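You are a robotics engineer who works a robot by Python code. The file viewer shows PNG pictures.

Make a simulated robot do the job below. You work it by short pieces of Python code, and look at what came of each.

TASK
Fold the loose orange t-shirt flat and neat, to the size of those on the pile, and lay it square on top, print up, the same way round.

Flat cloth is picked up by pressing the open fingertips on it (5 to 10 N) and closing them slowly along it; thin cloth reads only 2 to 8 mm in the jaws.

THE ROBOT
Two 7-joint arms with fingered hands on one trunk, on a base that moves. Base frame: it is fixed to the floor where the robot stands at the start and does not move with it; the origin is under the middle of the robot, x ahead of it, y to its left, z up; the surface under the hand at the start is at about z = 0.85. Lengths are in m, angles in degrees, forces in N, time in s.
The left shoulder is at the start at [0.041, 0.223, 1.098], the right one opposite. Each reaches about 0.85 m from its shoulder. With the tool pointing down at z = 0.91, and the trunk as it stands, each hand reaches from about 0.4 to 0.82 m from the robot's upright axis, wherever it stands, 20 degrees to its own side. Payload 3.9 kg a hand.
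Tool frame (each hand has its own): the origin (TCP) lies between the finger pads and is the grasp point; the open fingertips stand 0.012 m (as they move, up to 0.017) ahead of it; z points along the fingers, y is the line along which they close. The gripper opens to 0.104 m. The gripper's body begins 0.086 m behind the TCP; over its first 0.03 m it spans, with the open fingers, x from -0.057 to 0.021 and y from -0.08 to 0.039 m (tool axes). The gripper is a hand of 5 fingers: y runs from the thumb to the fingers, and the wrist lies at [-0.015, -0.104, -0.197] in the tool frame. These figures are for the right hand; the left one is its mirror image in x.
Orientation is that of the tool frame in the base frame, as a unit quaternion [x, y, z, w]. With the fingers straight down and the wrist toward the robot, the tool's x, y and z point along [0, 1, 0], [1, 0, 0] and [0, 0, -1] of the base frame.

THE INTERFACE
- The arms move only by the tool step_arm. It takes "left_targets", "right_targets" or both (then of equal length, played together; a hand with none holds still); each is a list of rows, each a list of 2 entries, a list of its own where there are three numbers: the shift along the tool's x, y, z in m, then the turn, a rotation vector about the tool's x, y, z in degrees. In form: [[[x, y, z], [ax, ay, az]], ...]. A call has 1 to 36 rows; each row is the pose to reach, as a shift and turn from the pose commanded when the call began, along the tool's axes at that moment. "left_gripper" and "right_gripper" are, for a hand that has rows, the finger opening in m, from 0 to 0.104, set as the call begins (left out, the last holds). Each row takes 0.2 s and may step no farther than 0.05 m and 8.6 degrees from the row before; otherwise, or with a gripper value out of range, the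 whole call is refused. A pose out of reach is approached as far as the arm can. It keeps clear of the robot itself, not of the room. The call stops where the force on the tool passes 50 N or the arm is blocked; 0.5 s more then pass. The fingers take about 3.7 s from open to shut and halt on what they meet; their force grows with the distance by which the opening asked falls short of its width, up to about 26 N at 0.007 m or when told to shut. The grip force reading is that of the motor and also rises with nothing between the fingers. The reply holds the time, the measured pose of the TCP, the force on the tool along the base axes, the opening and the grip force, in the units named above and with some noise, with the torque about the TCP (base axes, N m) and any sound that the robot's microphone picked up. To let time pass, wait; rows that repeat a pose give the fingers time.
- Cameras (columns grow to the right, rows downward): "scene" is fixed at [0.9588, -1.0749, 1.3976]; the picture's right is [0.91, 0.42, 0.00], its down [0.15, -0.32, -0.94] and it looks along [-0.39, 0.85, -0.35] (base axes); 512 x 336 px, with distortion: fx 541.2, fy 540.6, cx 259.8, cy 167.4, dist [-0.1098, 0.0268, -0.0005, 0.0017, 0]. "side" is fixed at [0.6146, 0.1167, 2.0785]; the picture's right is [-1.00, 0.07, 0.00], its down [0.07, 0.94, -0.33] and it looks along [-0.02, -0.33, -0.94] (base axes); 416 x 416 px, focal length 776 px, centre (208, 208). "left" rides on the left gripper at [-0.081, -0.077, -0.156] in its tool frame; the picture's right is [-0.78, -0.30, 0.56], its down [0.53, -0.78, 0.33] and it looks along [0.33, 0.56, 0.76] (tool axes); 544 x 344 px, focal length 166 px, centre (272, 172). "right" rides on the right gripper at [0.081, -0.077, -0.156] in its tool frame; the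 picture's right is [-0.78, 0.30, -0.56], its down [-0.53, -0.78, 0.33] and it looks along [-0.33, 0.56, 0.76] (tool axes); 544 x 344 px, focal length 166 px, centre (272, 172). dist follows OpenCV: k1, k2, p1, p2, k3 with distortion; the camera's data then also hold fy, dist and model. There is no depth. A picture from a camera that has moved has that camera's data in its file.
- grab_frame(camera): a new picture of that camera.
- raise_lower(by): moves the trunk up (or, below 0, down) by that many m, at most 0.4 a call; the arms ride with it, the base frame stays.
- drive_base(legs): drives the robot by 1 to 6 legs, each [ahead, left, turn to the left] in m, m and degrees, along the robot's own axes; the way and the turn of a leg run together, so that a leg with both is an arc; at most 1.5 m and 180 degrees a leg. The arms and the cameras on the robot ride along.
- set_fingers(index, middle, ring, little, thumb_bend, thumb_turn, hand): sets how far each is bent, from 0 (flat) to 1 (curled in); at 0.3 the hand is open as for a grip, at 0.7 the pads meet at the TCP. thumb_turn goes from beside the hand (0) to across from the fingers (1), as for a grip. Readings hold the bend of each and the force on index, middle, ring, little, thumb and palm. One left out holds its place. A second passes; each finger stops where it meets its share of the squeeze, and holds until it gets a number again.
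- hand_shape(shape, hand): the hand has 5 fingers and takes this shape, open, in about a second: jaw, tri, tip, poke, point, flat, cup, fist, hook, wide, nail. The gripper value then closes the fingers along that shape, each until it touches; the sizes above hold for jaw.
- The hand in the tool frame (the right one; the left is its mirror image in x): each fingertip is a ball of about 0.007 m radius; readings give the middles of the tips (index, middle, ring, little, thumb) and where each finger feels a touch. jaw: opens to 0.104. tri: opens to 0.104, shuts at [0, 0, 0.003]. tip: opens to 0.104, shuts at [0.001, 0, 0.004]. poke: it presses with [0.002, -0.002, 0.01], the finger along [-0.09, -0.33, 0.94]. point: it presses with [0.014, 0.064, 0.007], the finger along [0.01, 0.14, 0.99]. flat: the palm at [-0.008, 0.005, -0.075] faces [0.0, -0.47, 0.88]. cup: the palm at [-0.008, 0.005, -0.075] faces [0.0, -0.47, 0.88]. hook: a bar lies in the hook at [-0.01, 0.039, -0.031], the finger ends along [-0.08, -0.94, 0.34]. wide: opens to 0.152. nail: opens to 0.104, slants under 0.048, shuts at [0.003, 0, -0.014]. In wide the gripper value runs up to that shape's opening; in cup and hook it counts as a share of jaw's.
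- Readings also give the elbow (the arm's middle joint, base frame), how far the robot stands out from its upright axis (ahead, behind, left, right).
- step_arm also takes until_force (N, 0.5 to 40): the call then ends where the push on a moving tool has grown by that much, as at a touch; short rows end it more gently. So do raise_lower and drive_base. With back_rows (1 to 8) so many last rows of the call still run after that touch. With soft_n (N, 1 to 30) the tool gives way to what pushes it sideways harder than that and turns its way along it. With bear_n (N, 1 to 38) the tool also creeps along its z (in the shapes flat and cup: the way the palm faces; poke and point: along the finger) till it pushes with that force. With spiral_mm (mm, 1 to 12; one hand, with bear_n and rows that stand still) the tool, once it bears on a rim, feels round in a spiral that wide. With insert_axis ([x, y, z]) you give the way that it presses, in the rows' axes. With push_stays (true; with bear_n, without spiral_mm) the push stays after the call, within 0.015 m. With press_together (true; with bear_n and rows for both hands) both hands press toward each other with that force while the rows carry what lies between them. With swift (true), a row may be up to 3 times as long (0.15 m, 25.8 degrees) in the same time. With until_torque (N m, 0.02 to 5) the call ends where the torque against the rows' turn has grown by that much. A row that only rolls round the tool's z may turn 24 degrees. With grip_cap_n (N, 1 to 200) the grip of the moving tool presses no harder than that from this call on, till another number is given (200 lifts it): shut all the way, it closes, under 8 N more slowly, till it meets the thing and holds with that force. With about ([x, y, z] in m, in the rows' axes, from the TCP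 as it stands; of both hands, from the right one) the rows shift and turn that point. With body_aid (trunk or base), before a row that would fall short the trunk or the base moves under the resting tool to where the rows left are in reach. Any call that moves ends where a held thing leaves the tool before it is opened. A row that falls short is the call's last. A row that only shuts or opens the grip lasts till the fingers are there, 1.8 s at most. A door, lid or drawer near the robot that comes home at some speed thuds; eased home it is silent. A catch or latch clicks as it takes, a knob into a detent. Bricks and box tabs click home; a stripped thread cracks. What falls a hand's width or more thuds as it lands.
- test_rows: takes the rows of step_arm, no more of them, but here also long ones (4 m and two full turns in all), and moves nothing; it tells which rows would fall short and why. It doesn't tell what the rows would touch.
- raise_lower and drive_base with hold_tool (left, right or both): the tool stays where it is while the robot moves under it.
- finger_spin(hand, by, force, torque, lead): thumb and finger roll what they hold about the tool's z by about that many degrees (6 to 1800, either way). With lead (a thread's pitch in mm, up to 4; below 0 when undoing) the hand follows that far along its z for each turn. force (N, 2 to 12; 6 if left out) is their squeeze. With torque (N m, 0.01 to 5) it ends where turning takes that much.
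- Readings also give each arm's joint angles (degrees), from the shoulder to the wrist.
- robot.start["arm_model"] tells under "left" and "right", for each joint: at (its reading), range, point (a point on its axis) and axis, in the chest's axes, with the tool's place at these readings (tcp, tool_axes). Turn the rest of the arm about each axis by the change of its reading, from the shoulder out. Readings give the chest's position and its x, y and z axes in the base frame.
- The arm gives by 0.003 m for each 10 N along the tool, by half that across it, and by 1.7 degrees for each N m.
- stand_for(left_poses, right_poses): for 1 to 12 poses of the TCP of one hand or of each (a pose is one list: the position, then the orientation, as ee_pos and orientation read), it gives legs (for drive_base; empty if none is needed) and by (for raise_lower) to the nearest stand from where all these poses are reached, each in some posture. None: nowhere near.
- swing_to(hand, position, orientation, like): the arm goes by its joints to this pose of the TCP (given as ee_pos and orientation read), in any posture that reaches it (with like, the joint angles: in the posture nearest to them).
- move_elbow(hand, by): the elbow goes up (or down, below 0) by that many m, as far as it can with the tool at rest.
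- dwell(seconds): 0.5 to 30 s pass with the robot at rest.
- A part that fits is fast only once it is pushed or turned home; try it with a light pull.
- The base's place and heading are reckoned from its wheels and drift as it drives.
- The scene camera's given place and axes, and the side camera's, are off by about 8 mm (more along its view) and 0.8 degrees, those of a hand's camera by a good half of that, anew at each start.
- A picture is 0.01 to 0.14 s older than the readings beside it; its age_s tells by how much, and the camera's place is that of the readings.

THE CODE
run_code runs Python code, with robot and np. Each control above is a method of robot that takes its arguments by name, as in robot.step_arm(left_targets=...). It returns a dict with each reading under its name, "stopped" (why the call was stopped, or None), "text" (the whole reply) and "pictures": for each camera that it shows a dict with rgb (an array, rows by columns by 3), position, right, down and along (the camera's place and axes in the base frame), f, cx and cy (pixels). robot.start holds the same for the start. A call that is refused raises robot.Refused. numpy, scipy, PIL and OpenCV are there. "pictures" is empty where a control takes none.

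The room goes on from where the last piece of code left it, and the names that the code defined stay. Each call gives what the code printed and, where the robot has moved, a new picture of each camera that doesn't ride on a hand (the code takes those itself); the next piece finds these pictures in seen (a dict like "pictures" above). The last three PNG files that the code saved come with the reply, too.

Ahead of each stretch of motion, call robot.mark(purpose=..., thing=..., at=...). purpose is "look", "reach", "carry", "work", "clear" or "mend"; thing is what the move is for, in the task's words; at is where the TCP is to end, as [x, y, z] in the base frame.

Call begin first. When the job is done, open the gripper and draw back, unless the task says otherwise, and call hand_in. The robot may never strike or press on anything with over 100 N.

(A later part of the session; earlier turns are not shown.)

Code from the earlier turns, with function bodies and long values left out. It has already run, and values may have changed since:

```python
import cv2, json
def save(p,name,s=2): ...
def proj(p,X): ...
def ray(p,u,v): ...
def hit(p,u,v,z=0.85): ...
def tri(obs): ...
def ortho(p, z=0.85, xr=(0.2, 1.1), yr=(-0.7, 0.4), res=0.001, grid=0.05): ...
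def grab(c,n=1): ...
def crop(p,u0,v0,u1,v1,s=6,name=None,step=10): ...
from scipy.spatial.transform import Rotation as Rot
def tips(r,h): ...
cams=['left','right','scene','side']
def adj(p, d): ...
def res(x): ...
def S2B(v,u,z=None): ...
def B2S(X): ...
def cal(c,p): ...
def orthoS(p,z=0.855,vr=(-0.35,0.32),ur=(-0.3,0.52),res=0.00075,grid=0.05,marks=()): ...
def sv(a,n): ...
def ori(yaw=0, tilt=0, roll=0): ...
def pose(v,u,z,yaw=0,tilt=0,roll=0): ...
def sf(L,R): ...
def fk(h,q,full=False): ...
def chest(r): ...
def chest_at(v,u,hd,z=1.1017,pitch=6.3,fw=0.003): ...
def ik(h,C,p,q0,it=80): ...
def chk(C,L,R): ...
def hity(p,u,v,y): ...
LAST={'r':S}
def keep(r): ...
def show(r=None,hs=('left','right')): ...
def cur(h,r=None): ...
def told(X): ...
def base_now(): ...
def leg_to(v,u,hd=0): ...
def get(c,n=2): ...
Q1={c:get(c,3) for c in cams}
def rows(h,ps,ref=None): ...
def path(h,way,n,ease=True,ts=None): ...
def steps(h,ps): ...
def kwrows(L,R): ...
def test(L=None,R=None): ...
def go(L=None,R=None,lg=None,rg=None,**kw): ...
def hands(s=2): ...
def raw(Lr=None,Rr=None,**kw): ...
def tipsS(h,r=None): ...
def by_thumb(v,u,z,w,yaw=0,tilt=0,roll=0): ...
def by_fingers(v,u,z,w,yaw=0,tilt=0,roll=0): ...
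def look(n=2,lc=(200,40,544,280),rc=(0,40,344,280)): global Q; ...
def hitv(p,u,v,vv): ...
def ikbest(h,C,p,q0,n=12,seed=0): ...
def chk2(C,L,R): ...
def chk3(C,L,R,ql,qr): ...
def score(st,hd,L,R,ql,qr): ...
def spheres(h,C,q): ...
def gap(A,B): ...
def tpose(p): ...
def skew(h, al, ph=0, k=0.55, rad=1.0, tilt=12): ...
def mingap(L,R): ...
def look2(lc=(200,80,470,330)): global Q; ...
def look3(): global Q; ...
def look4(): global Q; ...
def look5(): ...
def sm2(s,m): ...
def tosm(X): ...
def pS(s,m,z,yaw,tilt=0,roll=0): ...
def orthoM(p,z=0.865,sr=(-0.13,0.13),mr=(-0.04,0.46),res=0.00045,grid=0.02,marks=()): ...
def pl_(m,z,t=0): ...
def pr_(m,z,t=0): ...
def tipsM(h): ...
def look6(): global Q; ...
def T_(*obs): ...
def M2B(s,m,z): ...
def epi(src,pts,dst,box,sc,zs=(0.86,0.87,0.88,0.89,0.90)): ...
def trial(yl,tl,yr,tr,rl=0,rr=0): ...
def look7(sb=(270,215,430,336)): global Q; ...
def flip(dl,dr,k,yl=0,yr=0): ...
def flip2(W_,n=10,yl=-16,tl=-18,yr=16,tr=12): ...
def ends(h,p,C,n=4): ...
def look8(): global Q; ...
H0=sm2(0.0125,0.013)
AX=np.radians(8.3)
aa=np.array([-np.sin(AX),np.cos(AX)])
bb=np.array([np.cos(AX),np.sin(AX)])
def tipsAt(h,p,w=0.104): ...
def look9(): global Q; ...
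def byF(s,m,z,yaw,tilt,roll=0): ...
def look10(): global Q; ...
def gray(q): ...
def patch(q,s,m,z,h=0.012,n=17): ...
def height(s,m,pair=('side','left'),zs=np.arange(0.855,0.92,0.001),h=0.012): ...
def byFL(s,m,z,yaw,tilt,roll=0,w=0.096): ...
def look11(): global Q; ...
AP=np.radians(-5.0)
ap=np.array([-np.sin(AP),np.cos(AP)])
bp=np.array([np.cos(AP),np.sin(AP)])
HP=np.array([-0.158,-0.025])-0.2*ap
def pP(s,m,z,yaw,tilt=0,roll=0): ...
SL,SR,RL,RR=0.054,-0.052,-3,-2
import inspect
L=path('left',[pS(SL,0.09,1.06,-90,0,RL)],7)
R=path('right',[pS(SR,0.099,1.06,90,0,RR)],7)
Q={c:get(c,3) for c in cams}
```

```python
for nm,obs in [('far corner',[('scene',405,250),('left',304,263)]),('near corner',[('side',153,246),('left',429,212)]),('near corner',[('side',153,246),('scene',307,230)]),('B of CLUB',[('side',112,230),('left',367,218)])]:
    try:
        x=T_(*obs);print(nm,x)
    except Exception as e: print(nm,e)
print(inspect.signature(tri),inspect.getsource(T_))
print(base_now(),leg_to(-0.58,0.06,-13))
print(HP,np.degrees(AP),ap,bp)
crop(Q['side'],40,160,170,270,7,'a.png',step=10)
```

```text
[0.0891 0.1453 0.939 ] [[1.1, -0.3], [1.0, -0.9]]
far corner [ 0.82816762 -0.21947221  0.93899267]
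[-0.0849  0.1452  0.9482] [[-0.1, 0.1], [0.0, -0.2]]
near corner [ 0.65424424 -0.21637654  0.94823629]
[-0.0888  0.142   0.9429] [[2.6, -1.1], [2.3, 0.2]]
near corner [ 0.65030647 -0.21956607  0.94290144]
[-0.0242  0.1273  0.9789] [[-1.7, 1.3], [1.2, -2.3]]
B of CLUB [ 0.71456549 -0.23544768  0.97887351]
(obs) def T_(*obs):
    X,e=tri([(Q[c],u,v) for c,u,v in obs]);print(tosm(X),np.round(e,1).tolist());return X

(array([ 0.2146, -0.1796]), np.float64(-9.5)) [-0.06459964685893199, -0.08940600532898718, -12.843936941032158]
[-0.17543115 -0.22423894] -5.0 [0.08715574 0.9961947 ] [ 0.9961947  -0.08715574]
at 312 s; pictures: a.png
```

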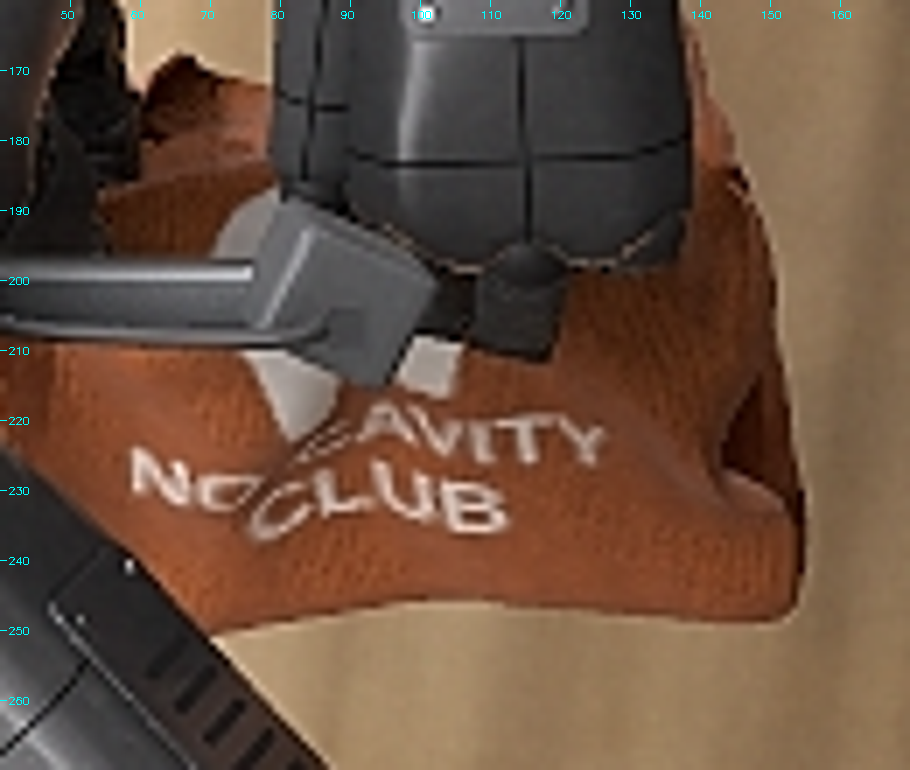

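```python
robot.mark(purpose='carry',thing='folded orange t-shirt',at=list(map(float,pP(0,0.076,0.926,0)[0])))
r=keep(robot.drive_base(legs=[leg_to(-0.58,0.06,-13)]));show(r)
print(base_now(),B2S(np.r_[base_now()[0],0]))
H0_old,AX_old,aa_old,bb_old=H0.copy(),AX,aa.copy(),bb.copy()
H0,AX,aa,bb=HP.copy(),AP,ap.copy(),bp.copy()
for h in('left','right'): print(h,tosm(cur(h)[0]))
Q={c:get(c,3) for c in cams}
sv(np.hstack([Q['left']['rgb'],Q['right']['rgb']]),'b.png')
sv(np.hstack([orthoM(Q1['side'],z=0.907,mr=(-0.06,0.26),sr=(-0.14,0.14),res=0.0005),orthoM(Q['side'],z=0.907,mr=(-0.06,0.26),sr=(-0.14,0.14),res=0.0005)]),'c.png')
```

```text
t 313.8 stopped None
left vuz [-0.0088 -0.0686  1.0593] y [-0.07 -1.   -0.  ] z [-0.05  0.01 -1.  ] F [0.1, -0.1, -0.5] open 0.0 grip 26.3 ff [0.0, 0.0, 0.1, 0.0, 0.0, 0.0] q [105.4, 12.9, -73.5, 52.2, 111.2, -82.9, -37.2]
right vuz [-0.1141 -0.0512  1.06  ] y [ 0.07  1.   -0.  ] z [ 0.04 -0.   -1.  ] F [0.4, 0.5, -0.8] open 0.0 grip 26.2 ff [0.0, 0.0, 0.1, 0.0, 0.1, 0.0] q [119.3, 25.5, -95.5, 82.7, 133.6, -68.3, -45.1]
(array([ 0.1271, -0.2525]), np.float64(-22.2)) [-0.58024225  0.05510749  0.        ]
left [0.1525 0.1695 1.0593]
right [0.046  0.1777 1.06  ]
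at 317 s; pictures: scene, side, b.png, c.png
```

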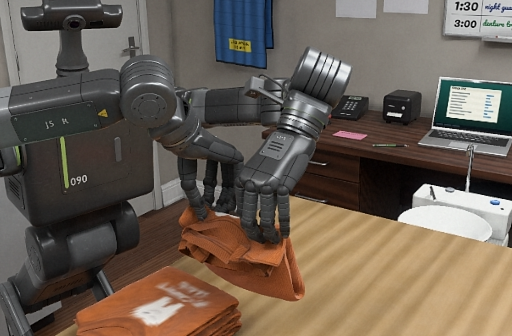

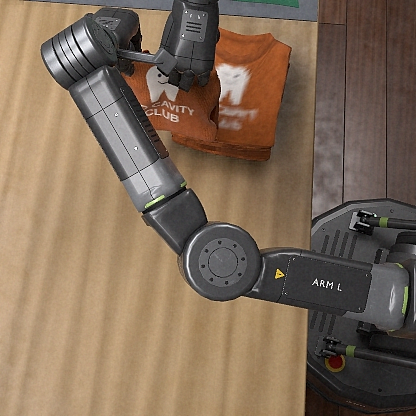

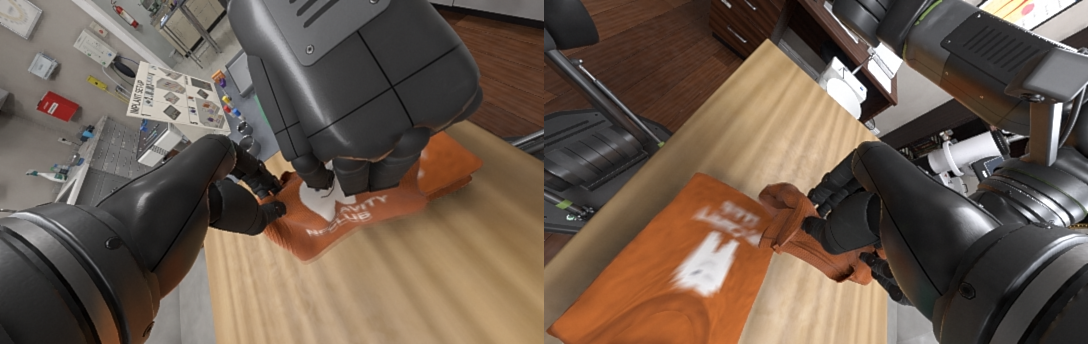

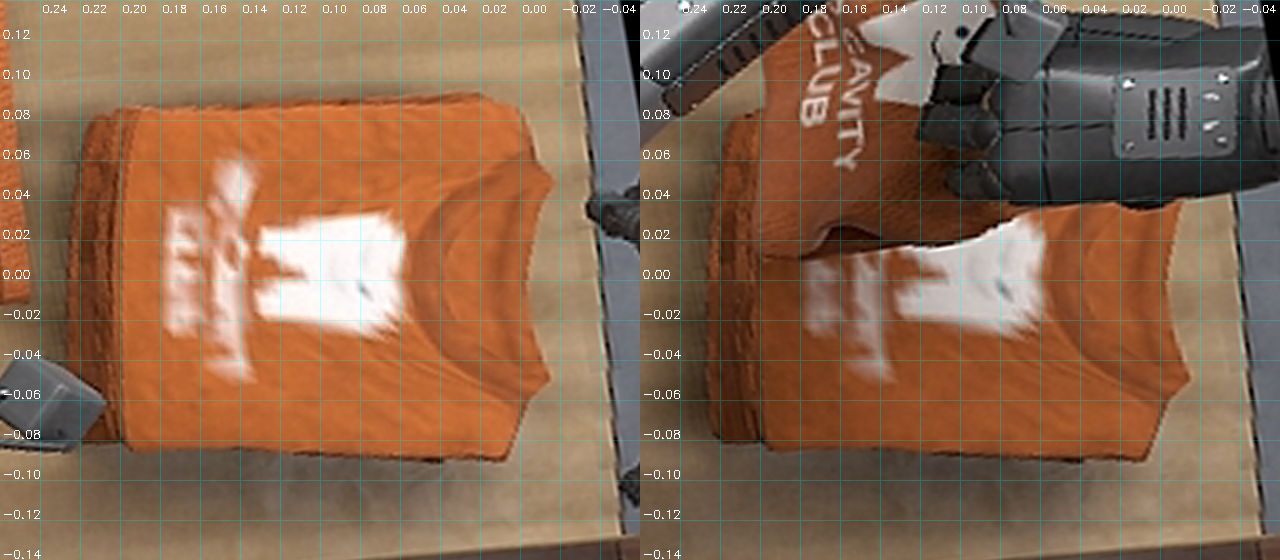

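```python
a=orthoM(Q['right'],z=0.907,mr=(-0.06,0.26),sr=(-0.14,0.14),res=0.0005);b=orthoM(Q['left'],z=0.907,mr=(-0.06,0.26),sr=(-0.14,0.14),res=0.0005)
c=orthoM(Q['scene'],z=0.907,mr=(-0.06,0.26),sr=(-0.14,0.14),res=0.0005);d=orthoM(Q1['side'],z=0.907,mr=(-0.06,0.26),sr=(-0.14,0.14),res=0.0005)
sv(np.vstack([np.hstack([a,b]),np.hstack([c,d])]),'a.png')
im=crop(Q['scene'],160,150,320,310,6,step=10)
for h in('left','right'):
    p,R_=cur(h)
    for t in LAST['r'][h+'_fingertips']:
        uv=proj(Q['scene'],(p+R_@np.array(t))[None])[0]
        cv2.circle(im,(int((uv[0]-160)*6),int((uv[1]-150)*6)),4,(0,255,0),-1)
sv(im,'b.png')
```

```text
at 317 s; pictures: a.png, b.png
```

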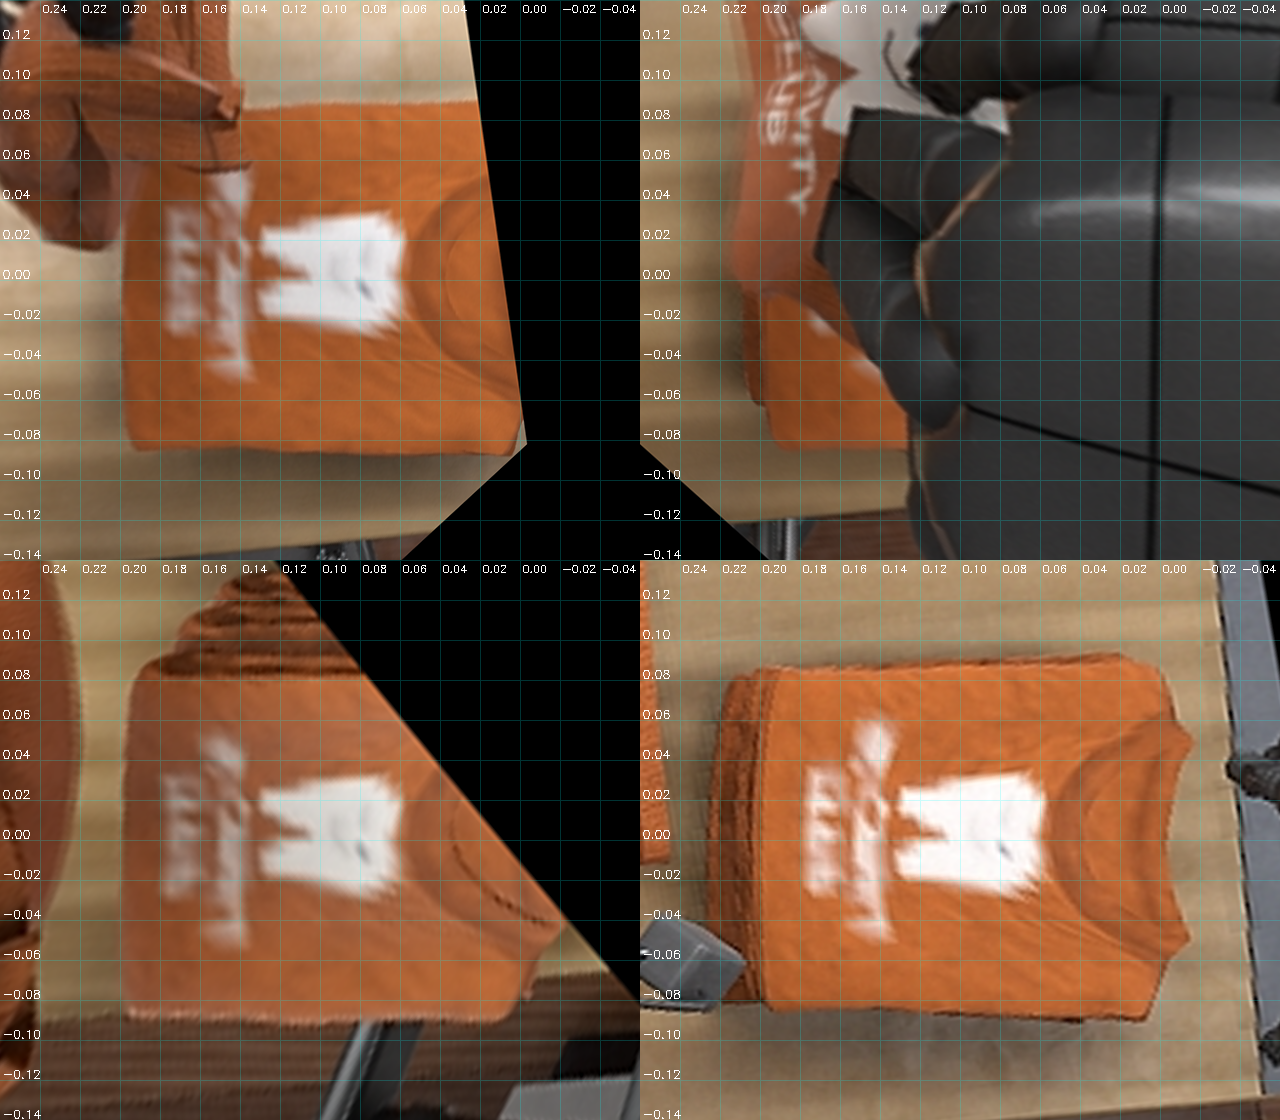

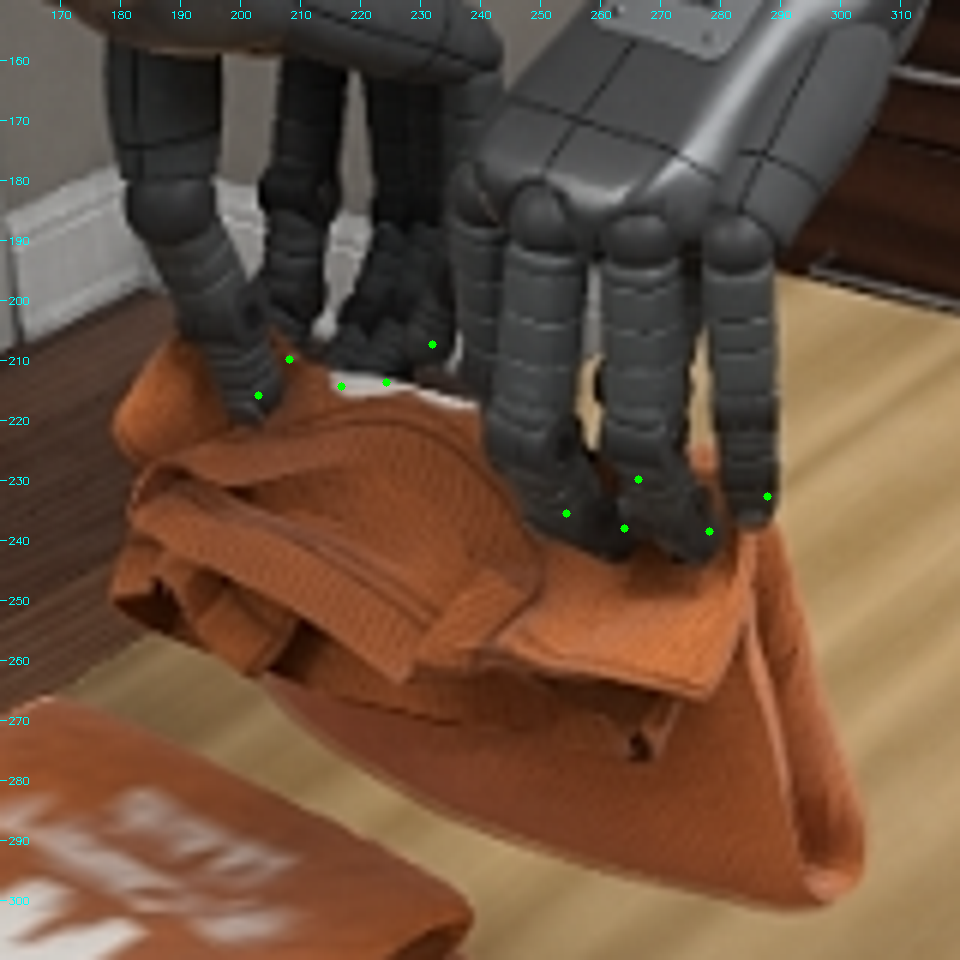

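```python
def both(way,n,dm=0.0048,**k):
    L=path('left',[pS(SL+ds,m-dm,z,-90,0,RL) for ds,m,z in way],n,**k);R=path('right',[pS(SR+ds,m+dm,z,90,0,RR) for ds,m,z in way],n,**k);return L,R
way=[(0.03,0.171,1.058),(0.0,0.155,1.04),(0,0.122,1.01),(0,0.098,0.975),(0,0.088,0.95)]
L,R=both(way,22)
print(steps('left',L),steps('right',R),mingap(L,R))
print(robot.test_rows(**kwrows(L,R))['text'][:900])
C=chest(LAST['r']);ql=LAST['r']['left_joint angles'];qr=LAST['r']['right_joint angles']
for i in range(0,22,3):
    ql=ik('left',C,L[i],ql,30)[0];qr=ik('right',C,R[i],qr,30)[0];print(np.round(tosm(L[i][0]),3),np.round(ql),np.round(qr))
print([j['range'] for j in robot.start['arm_model']['left']['joints']] if 'joints' in robot.start['arm_model']['left'] else robot.start['arm_model']['left'].keys())
```

```text
(np.float64(0.014), np.float64(0.2)) (np.float64(0.014), np.float64(0.2)) [0.026, 0.026, 0.026, 0.026, 0.026, 0.026, 0.026, 0.025, 0.025, 0.025, 0.025, 0.025, 0.025, 0.025, 0.025, 0.025, 0.025, 0.025, 0.025, 0.025, 0.025, 0.025]
every row is in reach
left fingertips at the last pose, as now bent (base frame): [[0.545, -0.533, 0.946], [0.561, -0.537, 0.946], [0.58, -0.536, 0.948], [0.596, -0.539, 0.961], [0.555, -0.517, 0.947]]
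right fingertips at the last pose, as now bent (base frame): [[0.447, -0.489, 0.947], [0.466, -0.495, 0.946], [0.48, -0.499, 0.951], [0.495, -0.5, 0.964], [0.45, -0.51, 0.947]]
[0.146 0.17  1.059] [105.  14. -72.  54. 110. -83. -36.] [113.  26. -86.  84. 126. -72. -40.]
[0.121 0.172 1.059] [104.  17. -72.  64. 109. -82. -30.] [110.  29. -81.  91. 122. -73. -34.]
[0.09  0.168 1.058] [103.  20. -71.  73. 109. -80. -25.] [108.  32. -77.  99. 119. -73. -28.]
[0.058 0.154 1.045] [102.  21. -72.  81. 107. -77. -18.] [106.  37. -74. 108. 117. -73. -24.]
[0.053 0.13  1.022] [100.  18. -73.  81. 104. -74. -17.] [101.  41. -73. 111. 116. -73. -27.]
[0.054 0.105 0.995] [ 97.  15. -74.  79. 101. -71. -17.] [ 97.  45. -73. 113. 114. -73. -31.]
[0.054 0.09  0.969] [ 95.  13. -75.  78.  99. -69. -17.] [ 93.  48. -73. 114. 112. -72. -34.]
[0.054 0.083 0.95 ] [ 93.  12. -76.  78.  97. -68. -17.] [ 90.  50. -73. 114. 110. -71. -35.]
dict_keys(['at', 'range', 'point', 'axis', 'slides', 'tcp', 'tool_axes'])
at 319 s; pictures: scene, side
```

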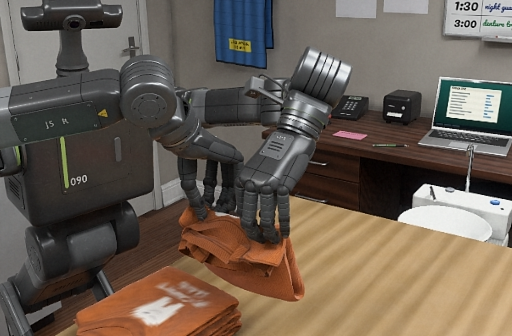

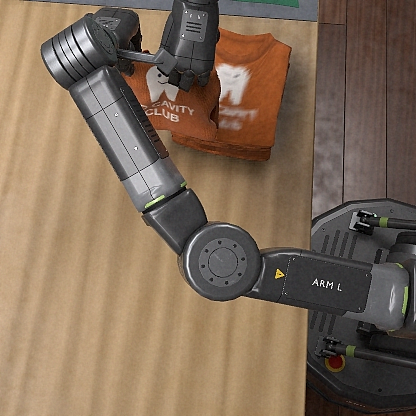

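```python
Q={c:get(c,4) for c in cams}
crop(Q['right'],190,165,350,300,7,'a.png',step=10)
crop(Q['scene'],170,200,310,310,8,'b.png',step=10)
for h in('left','right'): print(h,np.round(tipsM(h),3).tolist())
```

```text
left [[0.145, 0.162, 1.054], [0.162, 0.162, 1.055], [0.181, 0.169, 1.057], [0.196, 0.17, 1.07], [0.152, 0.18, 1.057]]
right [[0.04, 0.179, 1.057], [0.059, 0.178, 1.055], [0.074, 0.178, 1.061], [0.088, 0.18, 1.074], [0.049, 0.159, 1.057]]
at 319 s; pictures: a.png, b.png
```

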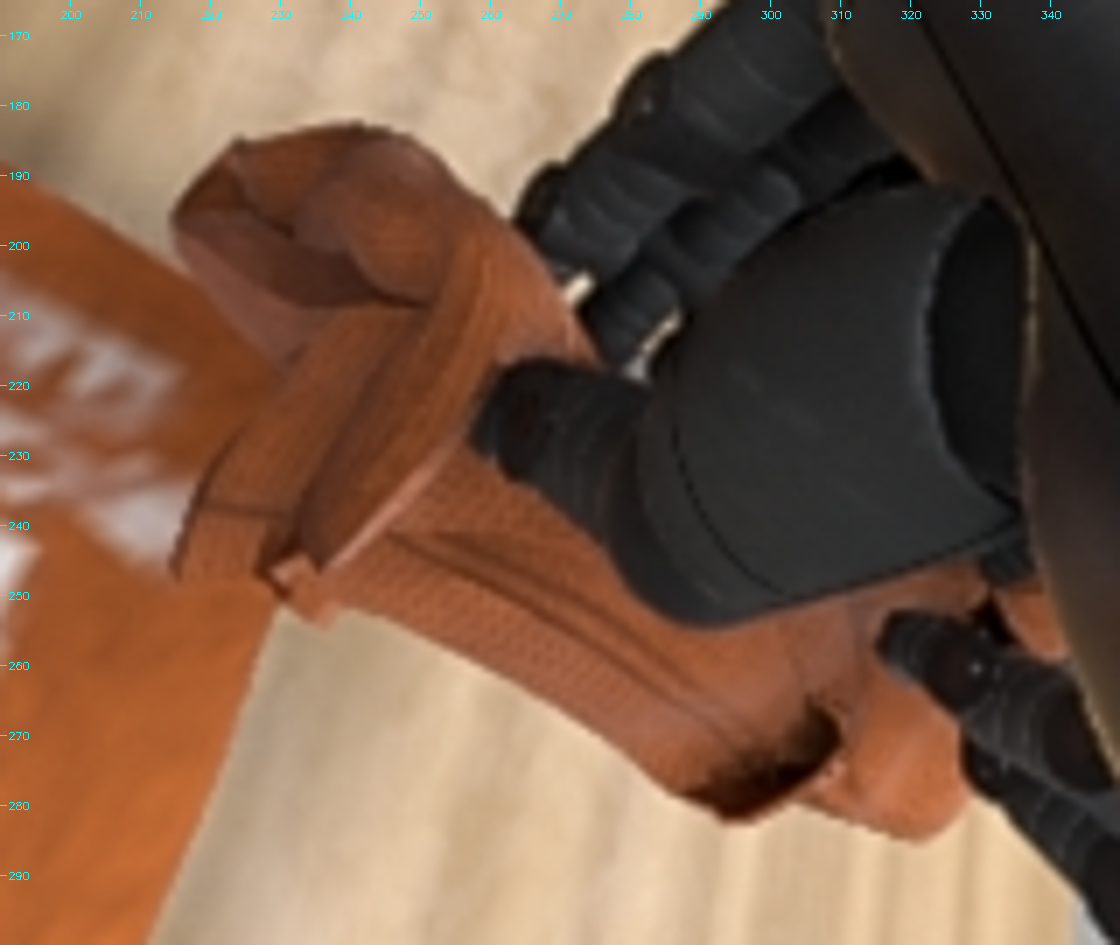

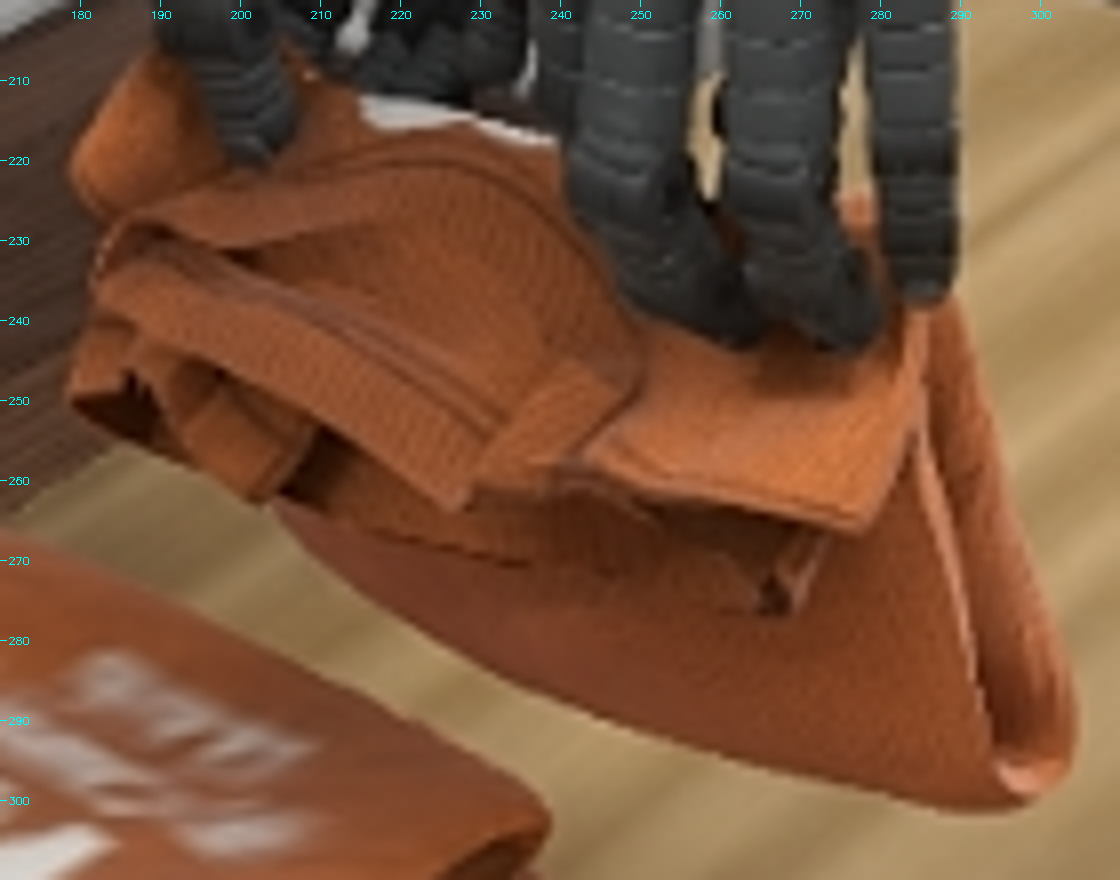

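```python
for nm,obs in [('near hem corner',[('scene',179,250),('right',215.5,247)]),('collar far pt',[('scene',227.5,263.5),('right',295,282)]),('far shoulder',[('scene',278,266),('right',322,284.5)]),('near flap',[('scene',202,262.5),('right',235,254)]),('collar near',[('scene',182,237),('right',236,246)])]:
    print(nm,end=' ');T_(*obs)
```

```text
near hem corner [0.027  0.1258 1.0071] [[-0.4, 0.2], [0.5, -0.3]]
collar far pt [0.1321 0.1226 1.0249] [[1.5, -1.1], [-1.6, 1.4]]
far shoulder [0.1926 0.1425 1.0253] [[-4.6, 4.2], [4.6, -3.4]]
near flap [0.0614 0.1329 0.9926] [[-3.1, 1.5], [3.5, -2.5]]
collar near [0.0366 0.1291 1.0319] [[1.5, -0.8], [-2.2, 1.5]]
at 319 s; pictures: none, as the robot has not moved
```

```python
sdir=pS(1,0,0,0)[0]-pS(0,0,0,0)[0];mdir=pS(0,1,0,0)[0]-pS(0,0,0,0)[0]
def pair(ds,m,z,al,dm=0.0048,yw=0):
    c=pS(ds,m,z,0)[0];Rr=Rot.from_rotvec(np.array([0,0,1.])*np.radians(yw)).as_matrix()@Rot.from_rotvec(-sdir*np.radians(al)).as_matrix()
    l=pS(SL+ds,m-dm,z,-90,0,RL);r_=pS(SR+ds,m+dm,z,90,0,RR)
    return (c+Rr@(l[0]-c),Rr@l[1]),(c+Rr@(r_[0]-c),Rr@r_[1])
l,r_=pair(0,0.08,0.95,20);print('tool z . m',l[1][:,2]@mdir,r_[1][:,2]@mdir)
def both(way,n,**k):
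    P=[pair(*w) for w in way]
    d=np.r_[0,np.cumsum(np.linalg.norm(np.diff(np.array([(cur('left')[0]+cur('right')[0])/2]+[(p[0][0]+p[1][0])/2 for p in P]),axis=0),axis=1)+1e-4)]
    ts=k.pop('ts',d/d[-1])
    return path('left',[p[0] for p in P],n,ts=ts,**k),path('right',[p[1] for p in P],n,ts=ts,**k)
way=[(0.03,0.172,1.058,2),(0.0,0.158,1.042,5),(0,0.122,1.012,12),(0,0.096,0.978,18),(0,0.086,0.958,20)]
L,R=both(way,22)
print(steps('left',L),steps('right',R),mingap(L,R))
print(robot.test_rows(**kwrows(L,R))['text'][:300])
ql=LAST['r']['left_joint angles'];qr=LAST['r']['right_joint angles']
for i in range(0,22,3):
    ql=ik('left',C,L[i],ql,30)[0];qr=ik('right',C,R[i],qr,30)[0];print(np.round(tosm(L[i][0]),3),np.round(ql),np.round(qr))
print(robot.start['arm_model']['left']['range'],robot.start['arm_model']['right']['range'])
```

```text
tool z . m -0.3415514166060052 -0.3418117938954297
(np.float64(0.013), np.float64(1.8)) (np.float64(0.014), np.float64(1.8)) [0.026, 0.026, 0.026, 0.025, 0.025, 0.025, 0.025, 0.025, 0.025, 0.025, 0.025, 0.025, 0.025, 0.025, 0.025, 0.025, 0.025, 0.025, 0.025, 0.025, 0.025, 0.025]
every row is in reach
left fingertips at the last pose, as now bent (base frame): [[0.544, -0.536, 0.959], [0.56, -0.54, 0.959], [0.579, -0.538, 0.959], [0.596, -0.537, 0.971], [0.554, -0.52, 0.954]]
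right fingertips at the last pose, as now bent (base frame): [[0.447, -0.493, 0.953], [0.465, -0.499
[0.146 0.17  1.059] [105.  14. -72.  54. 110. -83. -36.] [113.  26. -86.  84. 126. -73. -40.]
[0.121 0.172 1.059] [103.  18. -71.  64. 110. -81. -31.] [111.  28. -81.  91. 121. -74. -34.]
[0.091 0.169 1.058] [102.  21. -70.  74. 109. -79. -25.] [109.  31. -78.  98. 119. -74. -28.]
[0.058 0.157 1.047] [ 99.  23. -69.  84. 107. -74. -19.] [108.  34. -76. 106. 116. -75. -23.]
[0.053 0.133 1.026] [ 95.  23. -68.  87. 104. -68. -19.] [108.  36. -78. 109. 114. -78. -23.]
[0.054 0.107 1.001] [ 89.  21. -67.  87. 101. -62. -20.] [107.  38. -81. 110. 111. -80. -24.]
[0.054 0.09  0.978] [ 84.  20. -66.  87.  99. -58. -22.] [106.  39. -84. 112. 108. -81. -24.]
[0.054 0.082 0.96 ] [ 81.  20. -66.  87.  97. -55. -24.] [105.  40. -86. 113. 106. -80. -25.]
[[-66.0, 170.0], [-23.0, 147.0], [-147.0, 147.0], [2.0, 144.0], [-164.0, 164.0], [-115.0, 115.0], [-172.0, 172.0]] [[-66.0, 170.0], [-23.0, 147.0], [-147.0, 147.0], [2.0, 144.0], [-164.0, 164.0], [-115.0, 115.0], [-172.0, 172.0]]
at 319 s; pictures: scene, side
```

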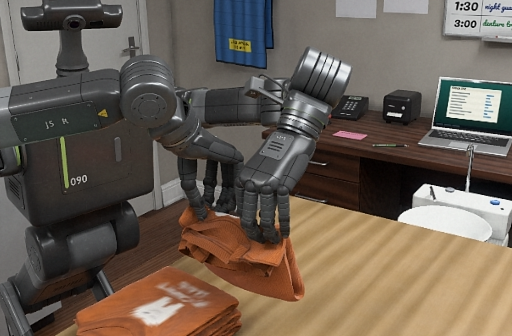

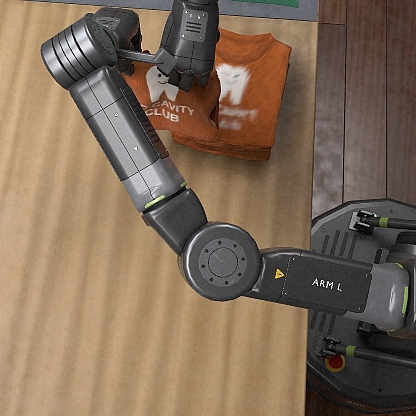

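```python
r=go(L,R)
def lookP(z=0.925):
    global Q
    Q={c:get(c,3) for c in cams}
    crop(Q['scene'],70,215,270,336,5,'a.png',step=10)
    sv(np.hstack([crop(Q['left'],230,80,490,310,2,step=0),crop(Q['right'],130,80,390,310,2,step=0)]),'b.png')
    sv(orthoM(Q['side'],z=z,mr=(-0.06,0.26),sr=(-0.13,0.13),res=0.00035),'c.png')
lookP()
```

```text
t 324.1 stopped None
left vuz [-0.1151 -0.1485  0.9602] y [-0.08 -0.93  0.35] z [-0.08 -0.34 -0.94] F [-0.1, -0.2, 0.0] open 0.0 grip 25.7 ff [0.0, 0.0, 0.1, 0.0, 0.0, 0.1] q [85.4, 21.6, -72.6, 87.3, 103.4, -50.0, -25.3]
right vuz [-0.2199 -0.1297  0.9564] y [ 0.08  0.94 -0.34] z [ 0.01 -0.34 -0.94] F [-0.1, 1.4, 0.5] open 0.0 grip 26.3 ff [0.0, 0.0, 0.0, 0.1, 0.0, 0.0] q [124.4, 37.4, -109.2, 112.9, 117.2, -64.7, -31.0]
left joints allow a turn about the tool's z of: [100.0, -90.0]
right joints allow a turn about the tool's z of: [190.0, -80.0]
at 328 s; pictures: scene, side, a.png, b.png, c.png
```

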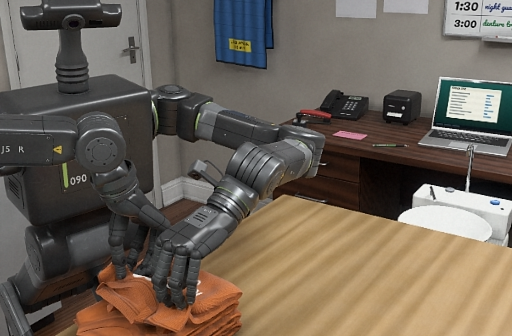

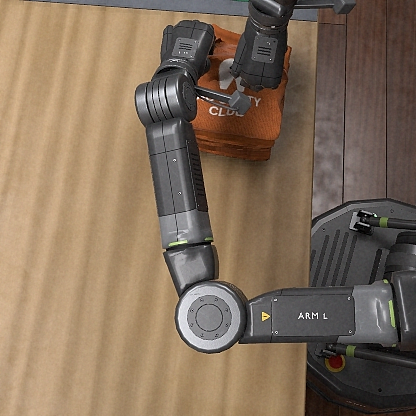

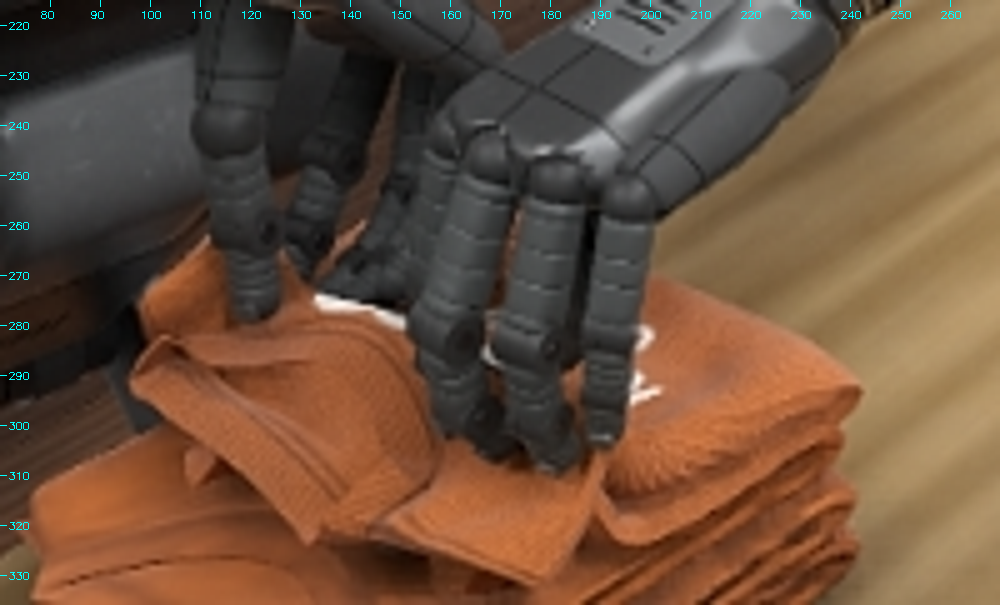

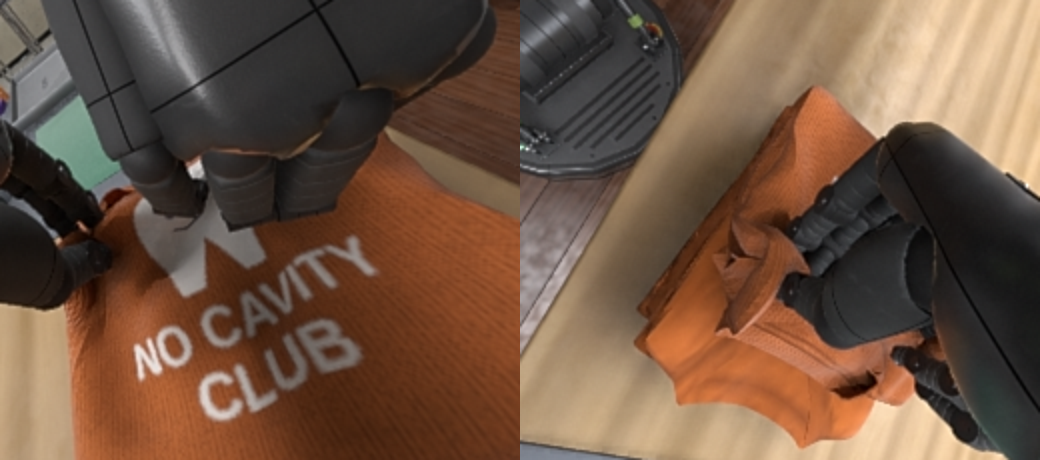

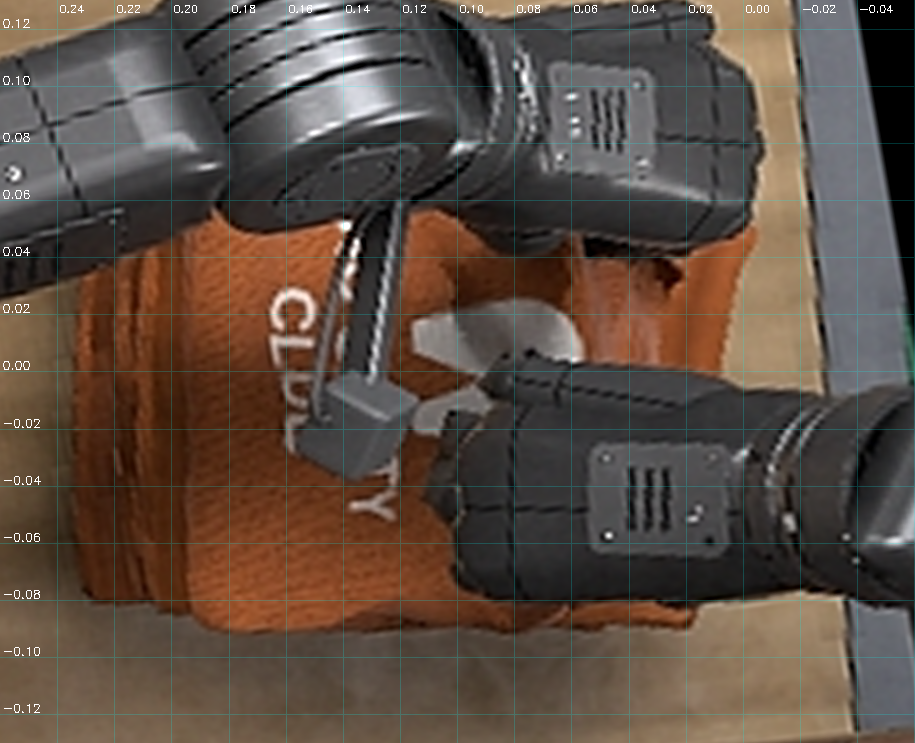

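```python
crop(Q['right'],180,150,340,310,6,'a.png',step=10)
crop(Q['scene'],75,250,215,336,8,'b.png',step=10)
for h in('left','right'): print(h,np.round(tipsM(h),3).tolist(),LAST['r'][h+'_elbow'])
```

```text
left [[0.046, 0.072, 0.958], [0.063, 0.072, 0.959], [0.082, 0.079, 0.959], [0.097, 0.084, 0.971], [0.053, 0.089, 0.955]] [0.572, -0.08, 1.047]
right [[-0.058, 0.089, 0.953], [-0.04, 0.089, 0.952], [-0.026, 0.09, 0.957], [-0.01, 0.097, 0.969], [-0.049, 0.074, 0.959]] [0.236, -0.734, 1.2219]
at 328 s; pictures: a.png, b.png
```

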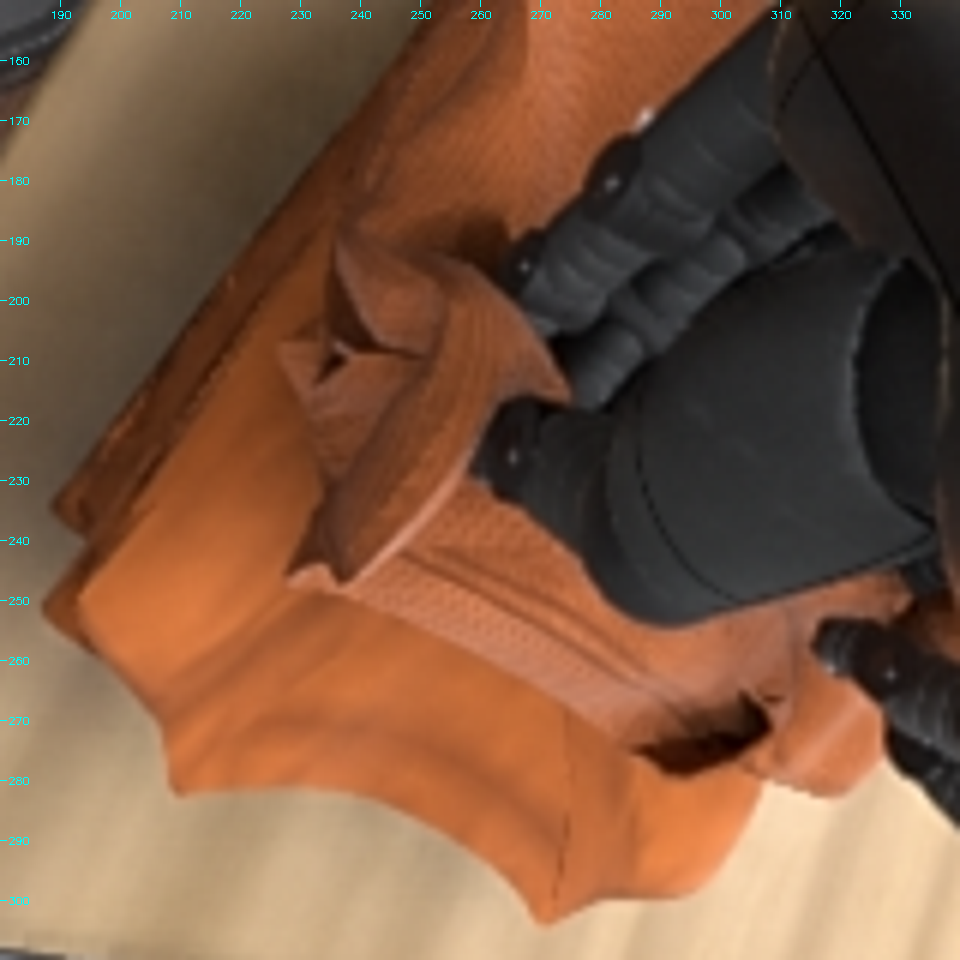

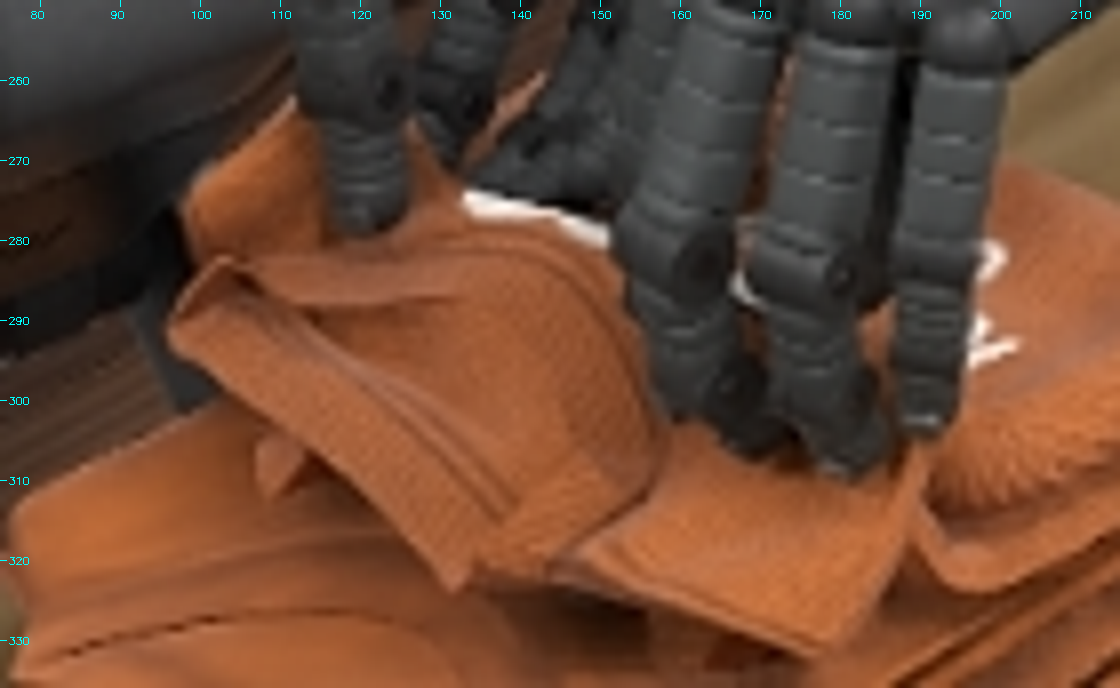

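```python
Q={c:get(c,6) for c in cams}
def br(a,g=0.7): return (255*(a/255.)**g).astype(np.uint8)
sv(np.vstack([br(crop(Q['scene'],130,270,255,336,9,step=10)),br(crop(Q1['scene'],130,270,255,336,9,step=10))]),'a.png')
sv(br(crop(Q['right'],205,170,285,260,11,step=10)),'b.png')
for nm,obs in [('near bit',[('scene',109,312),('right',228,247)]),('collar near',[('scene',96,292),('right',237,247)]),('collar far pt',[('scene',132,324),('right',293,279)])]:
    print(nm,end=' ');T_(*obs)
for z in(0.907,0.915,0.925): print(z,tosm(hit(Q['right'],227,207,z)),tosm(hit(Q['scene'],165,334,z)),tosm(hit(Q['scene'],157,330,z)))
```

```text
near bit [-0.0507  0.0326  0.9117] [[-5.1, 1.0], [5.7, -3.9]]
collar near [-0.0607  0.0343  0.9454] [[2.1, -0.5], [-2.6, 1.9]]
collar far pt [0.0339 0.0264 0.9355] [[1.8, -0.8], [-1.7, 1.4]]
0.907 [-0.0805  0.0658  0.907 ] [0.0561 0.0617 0.907 ] [0.0398 0.0606 0.907 ]
0.915 [-0.0826  0.066   0.915 ] [0.0647 0.055  0.915 ] [0.0487 0.0539 0.915 ]
0.925 [-0.0852  0.0663  0.925 ] [0.0754 0.0467 0.925 ] [0.0597 0.0456 0.925 ]
at 336 s; pictures: a.png, b.png
```

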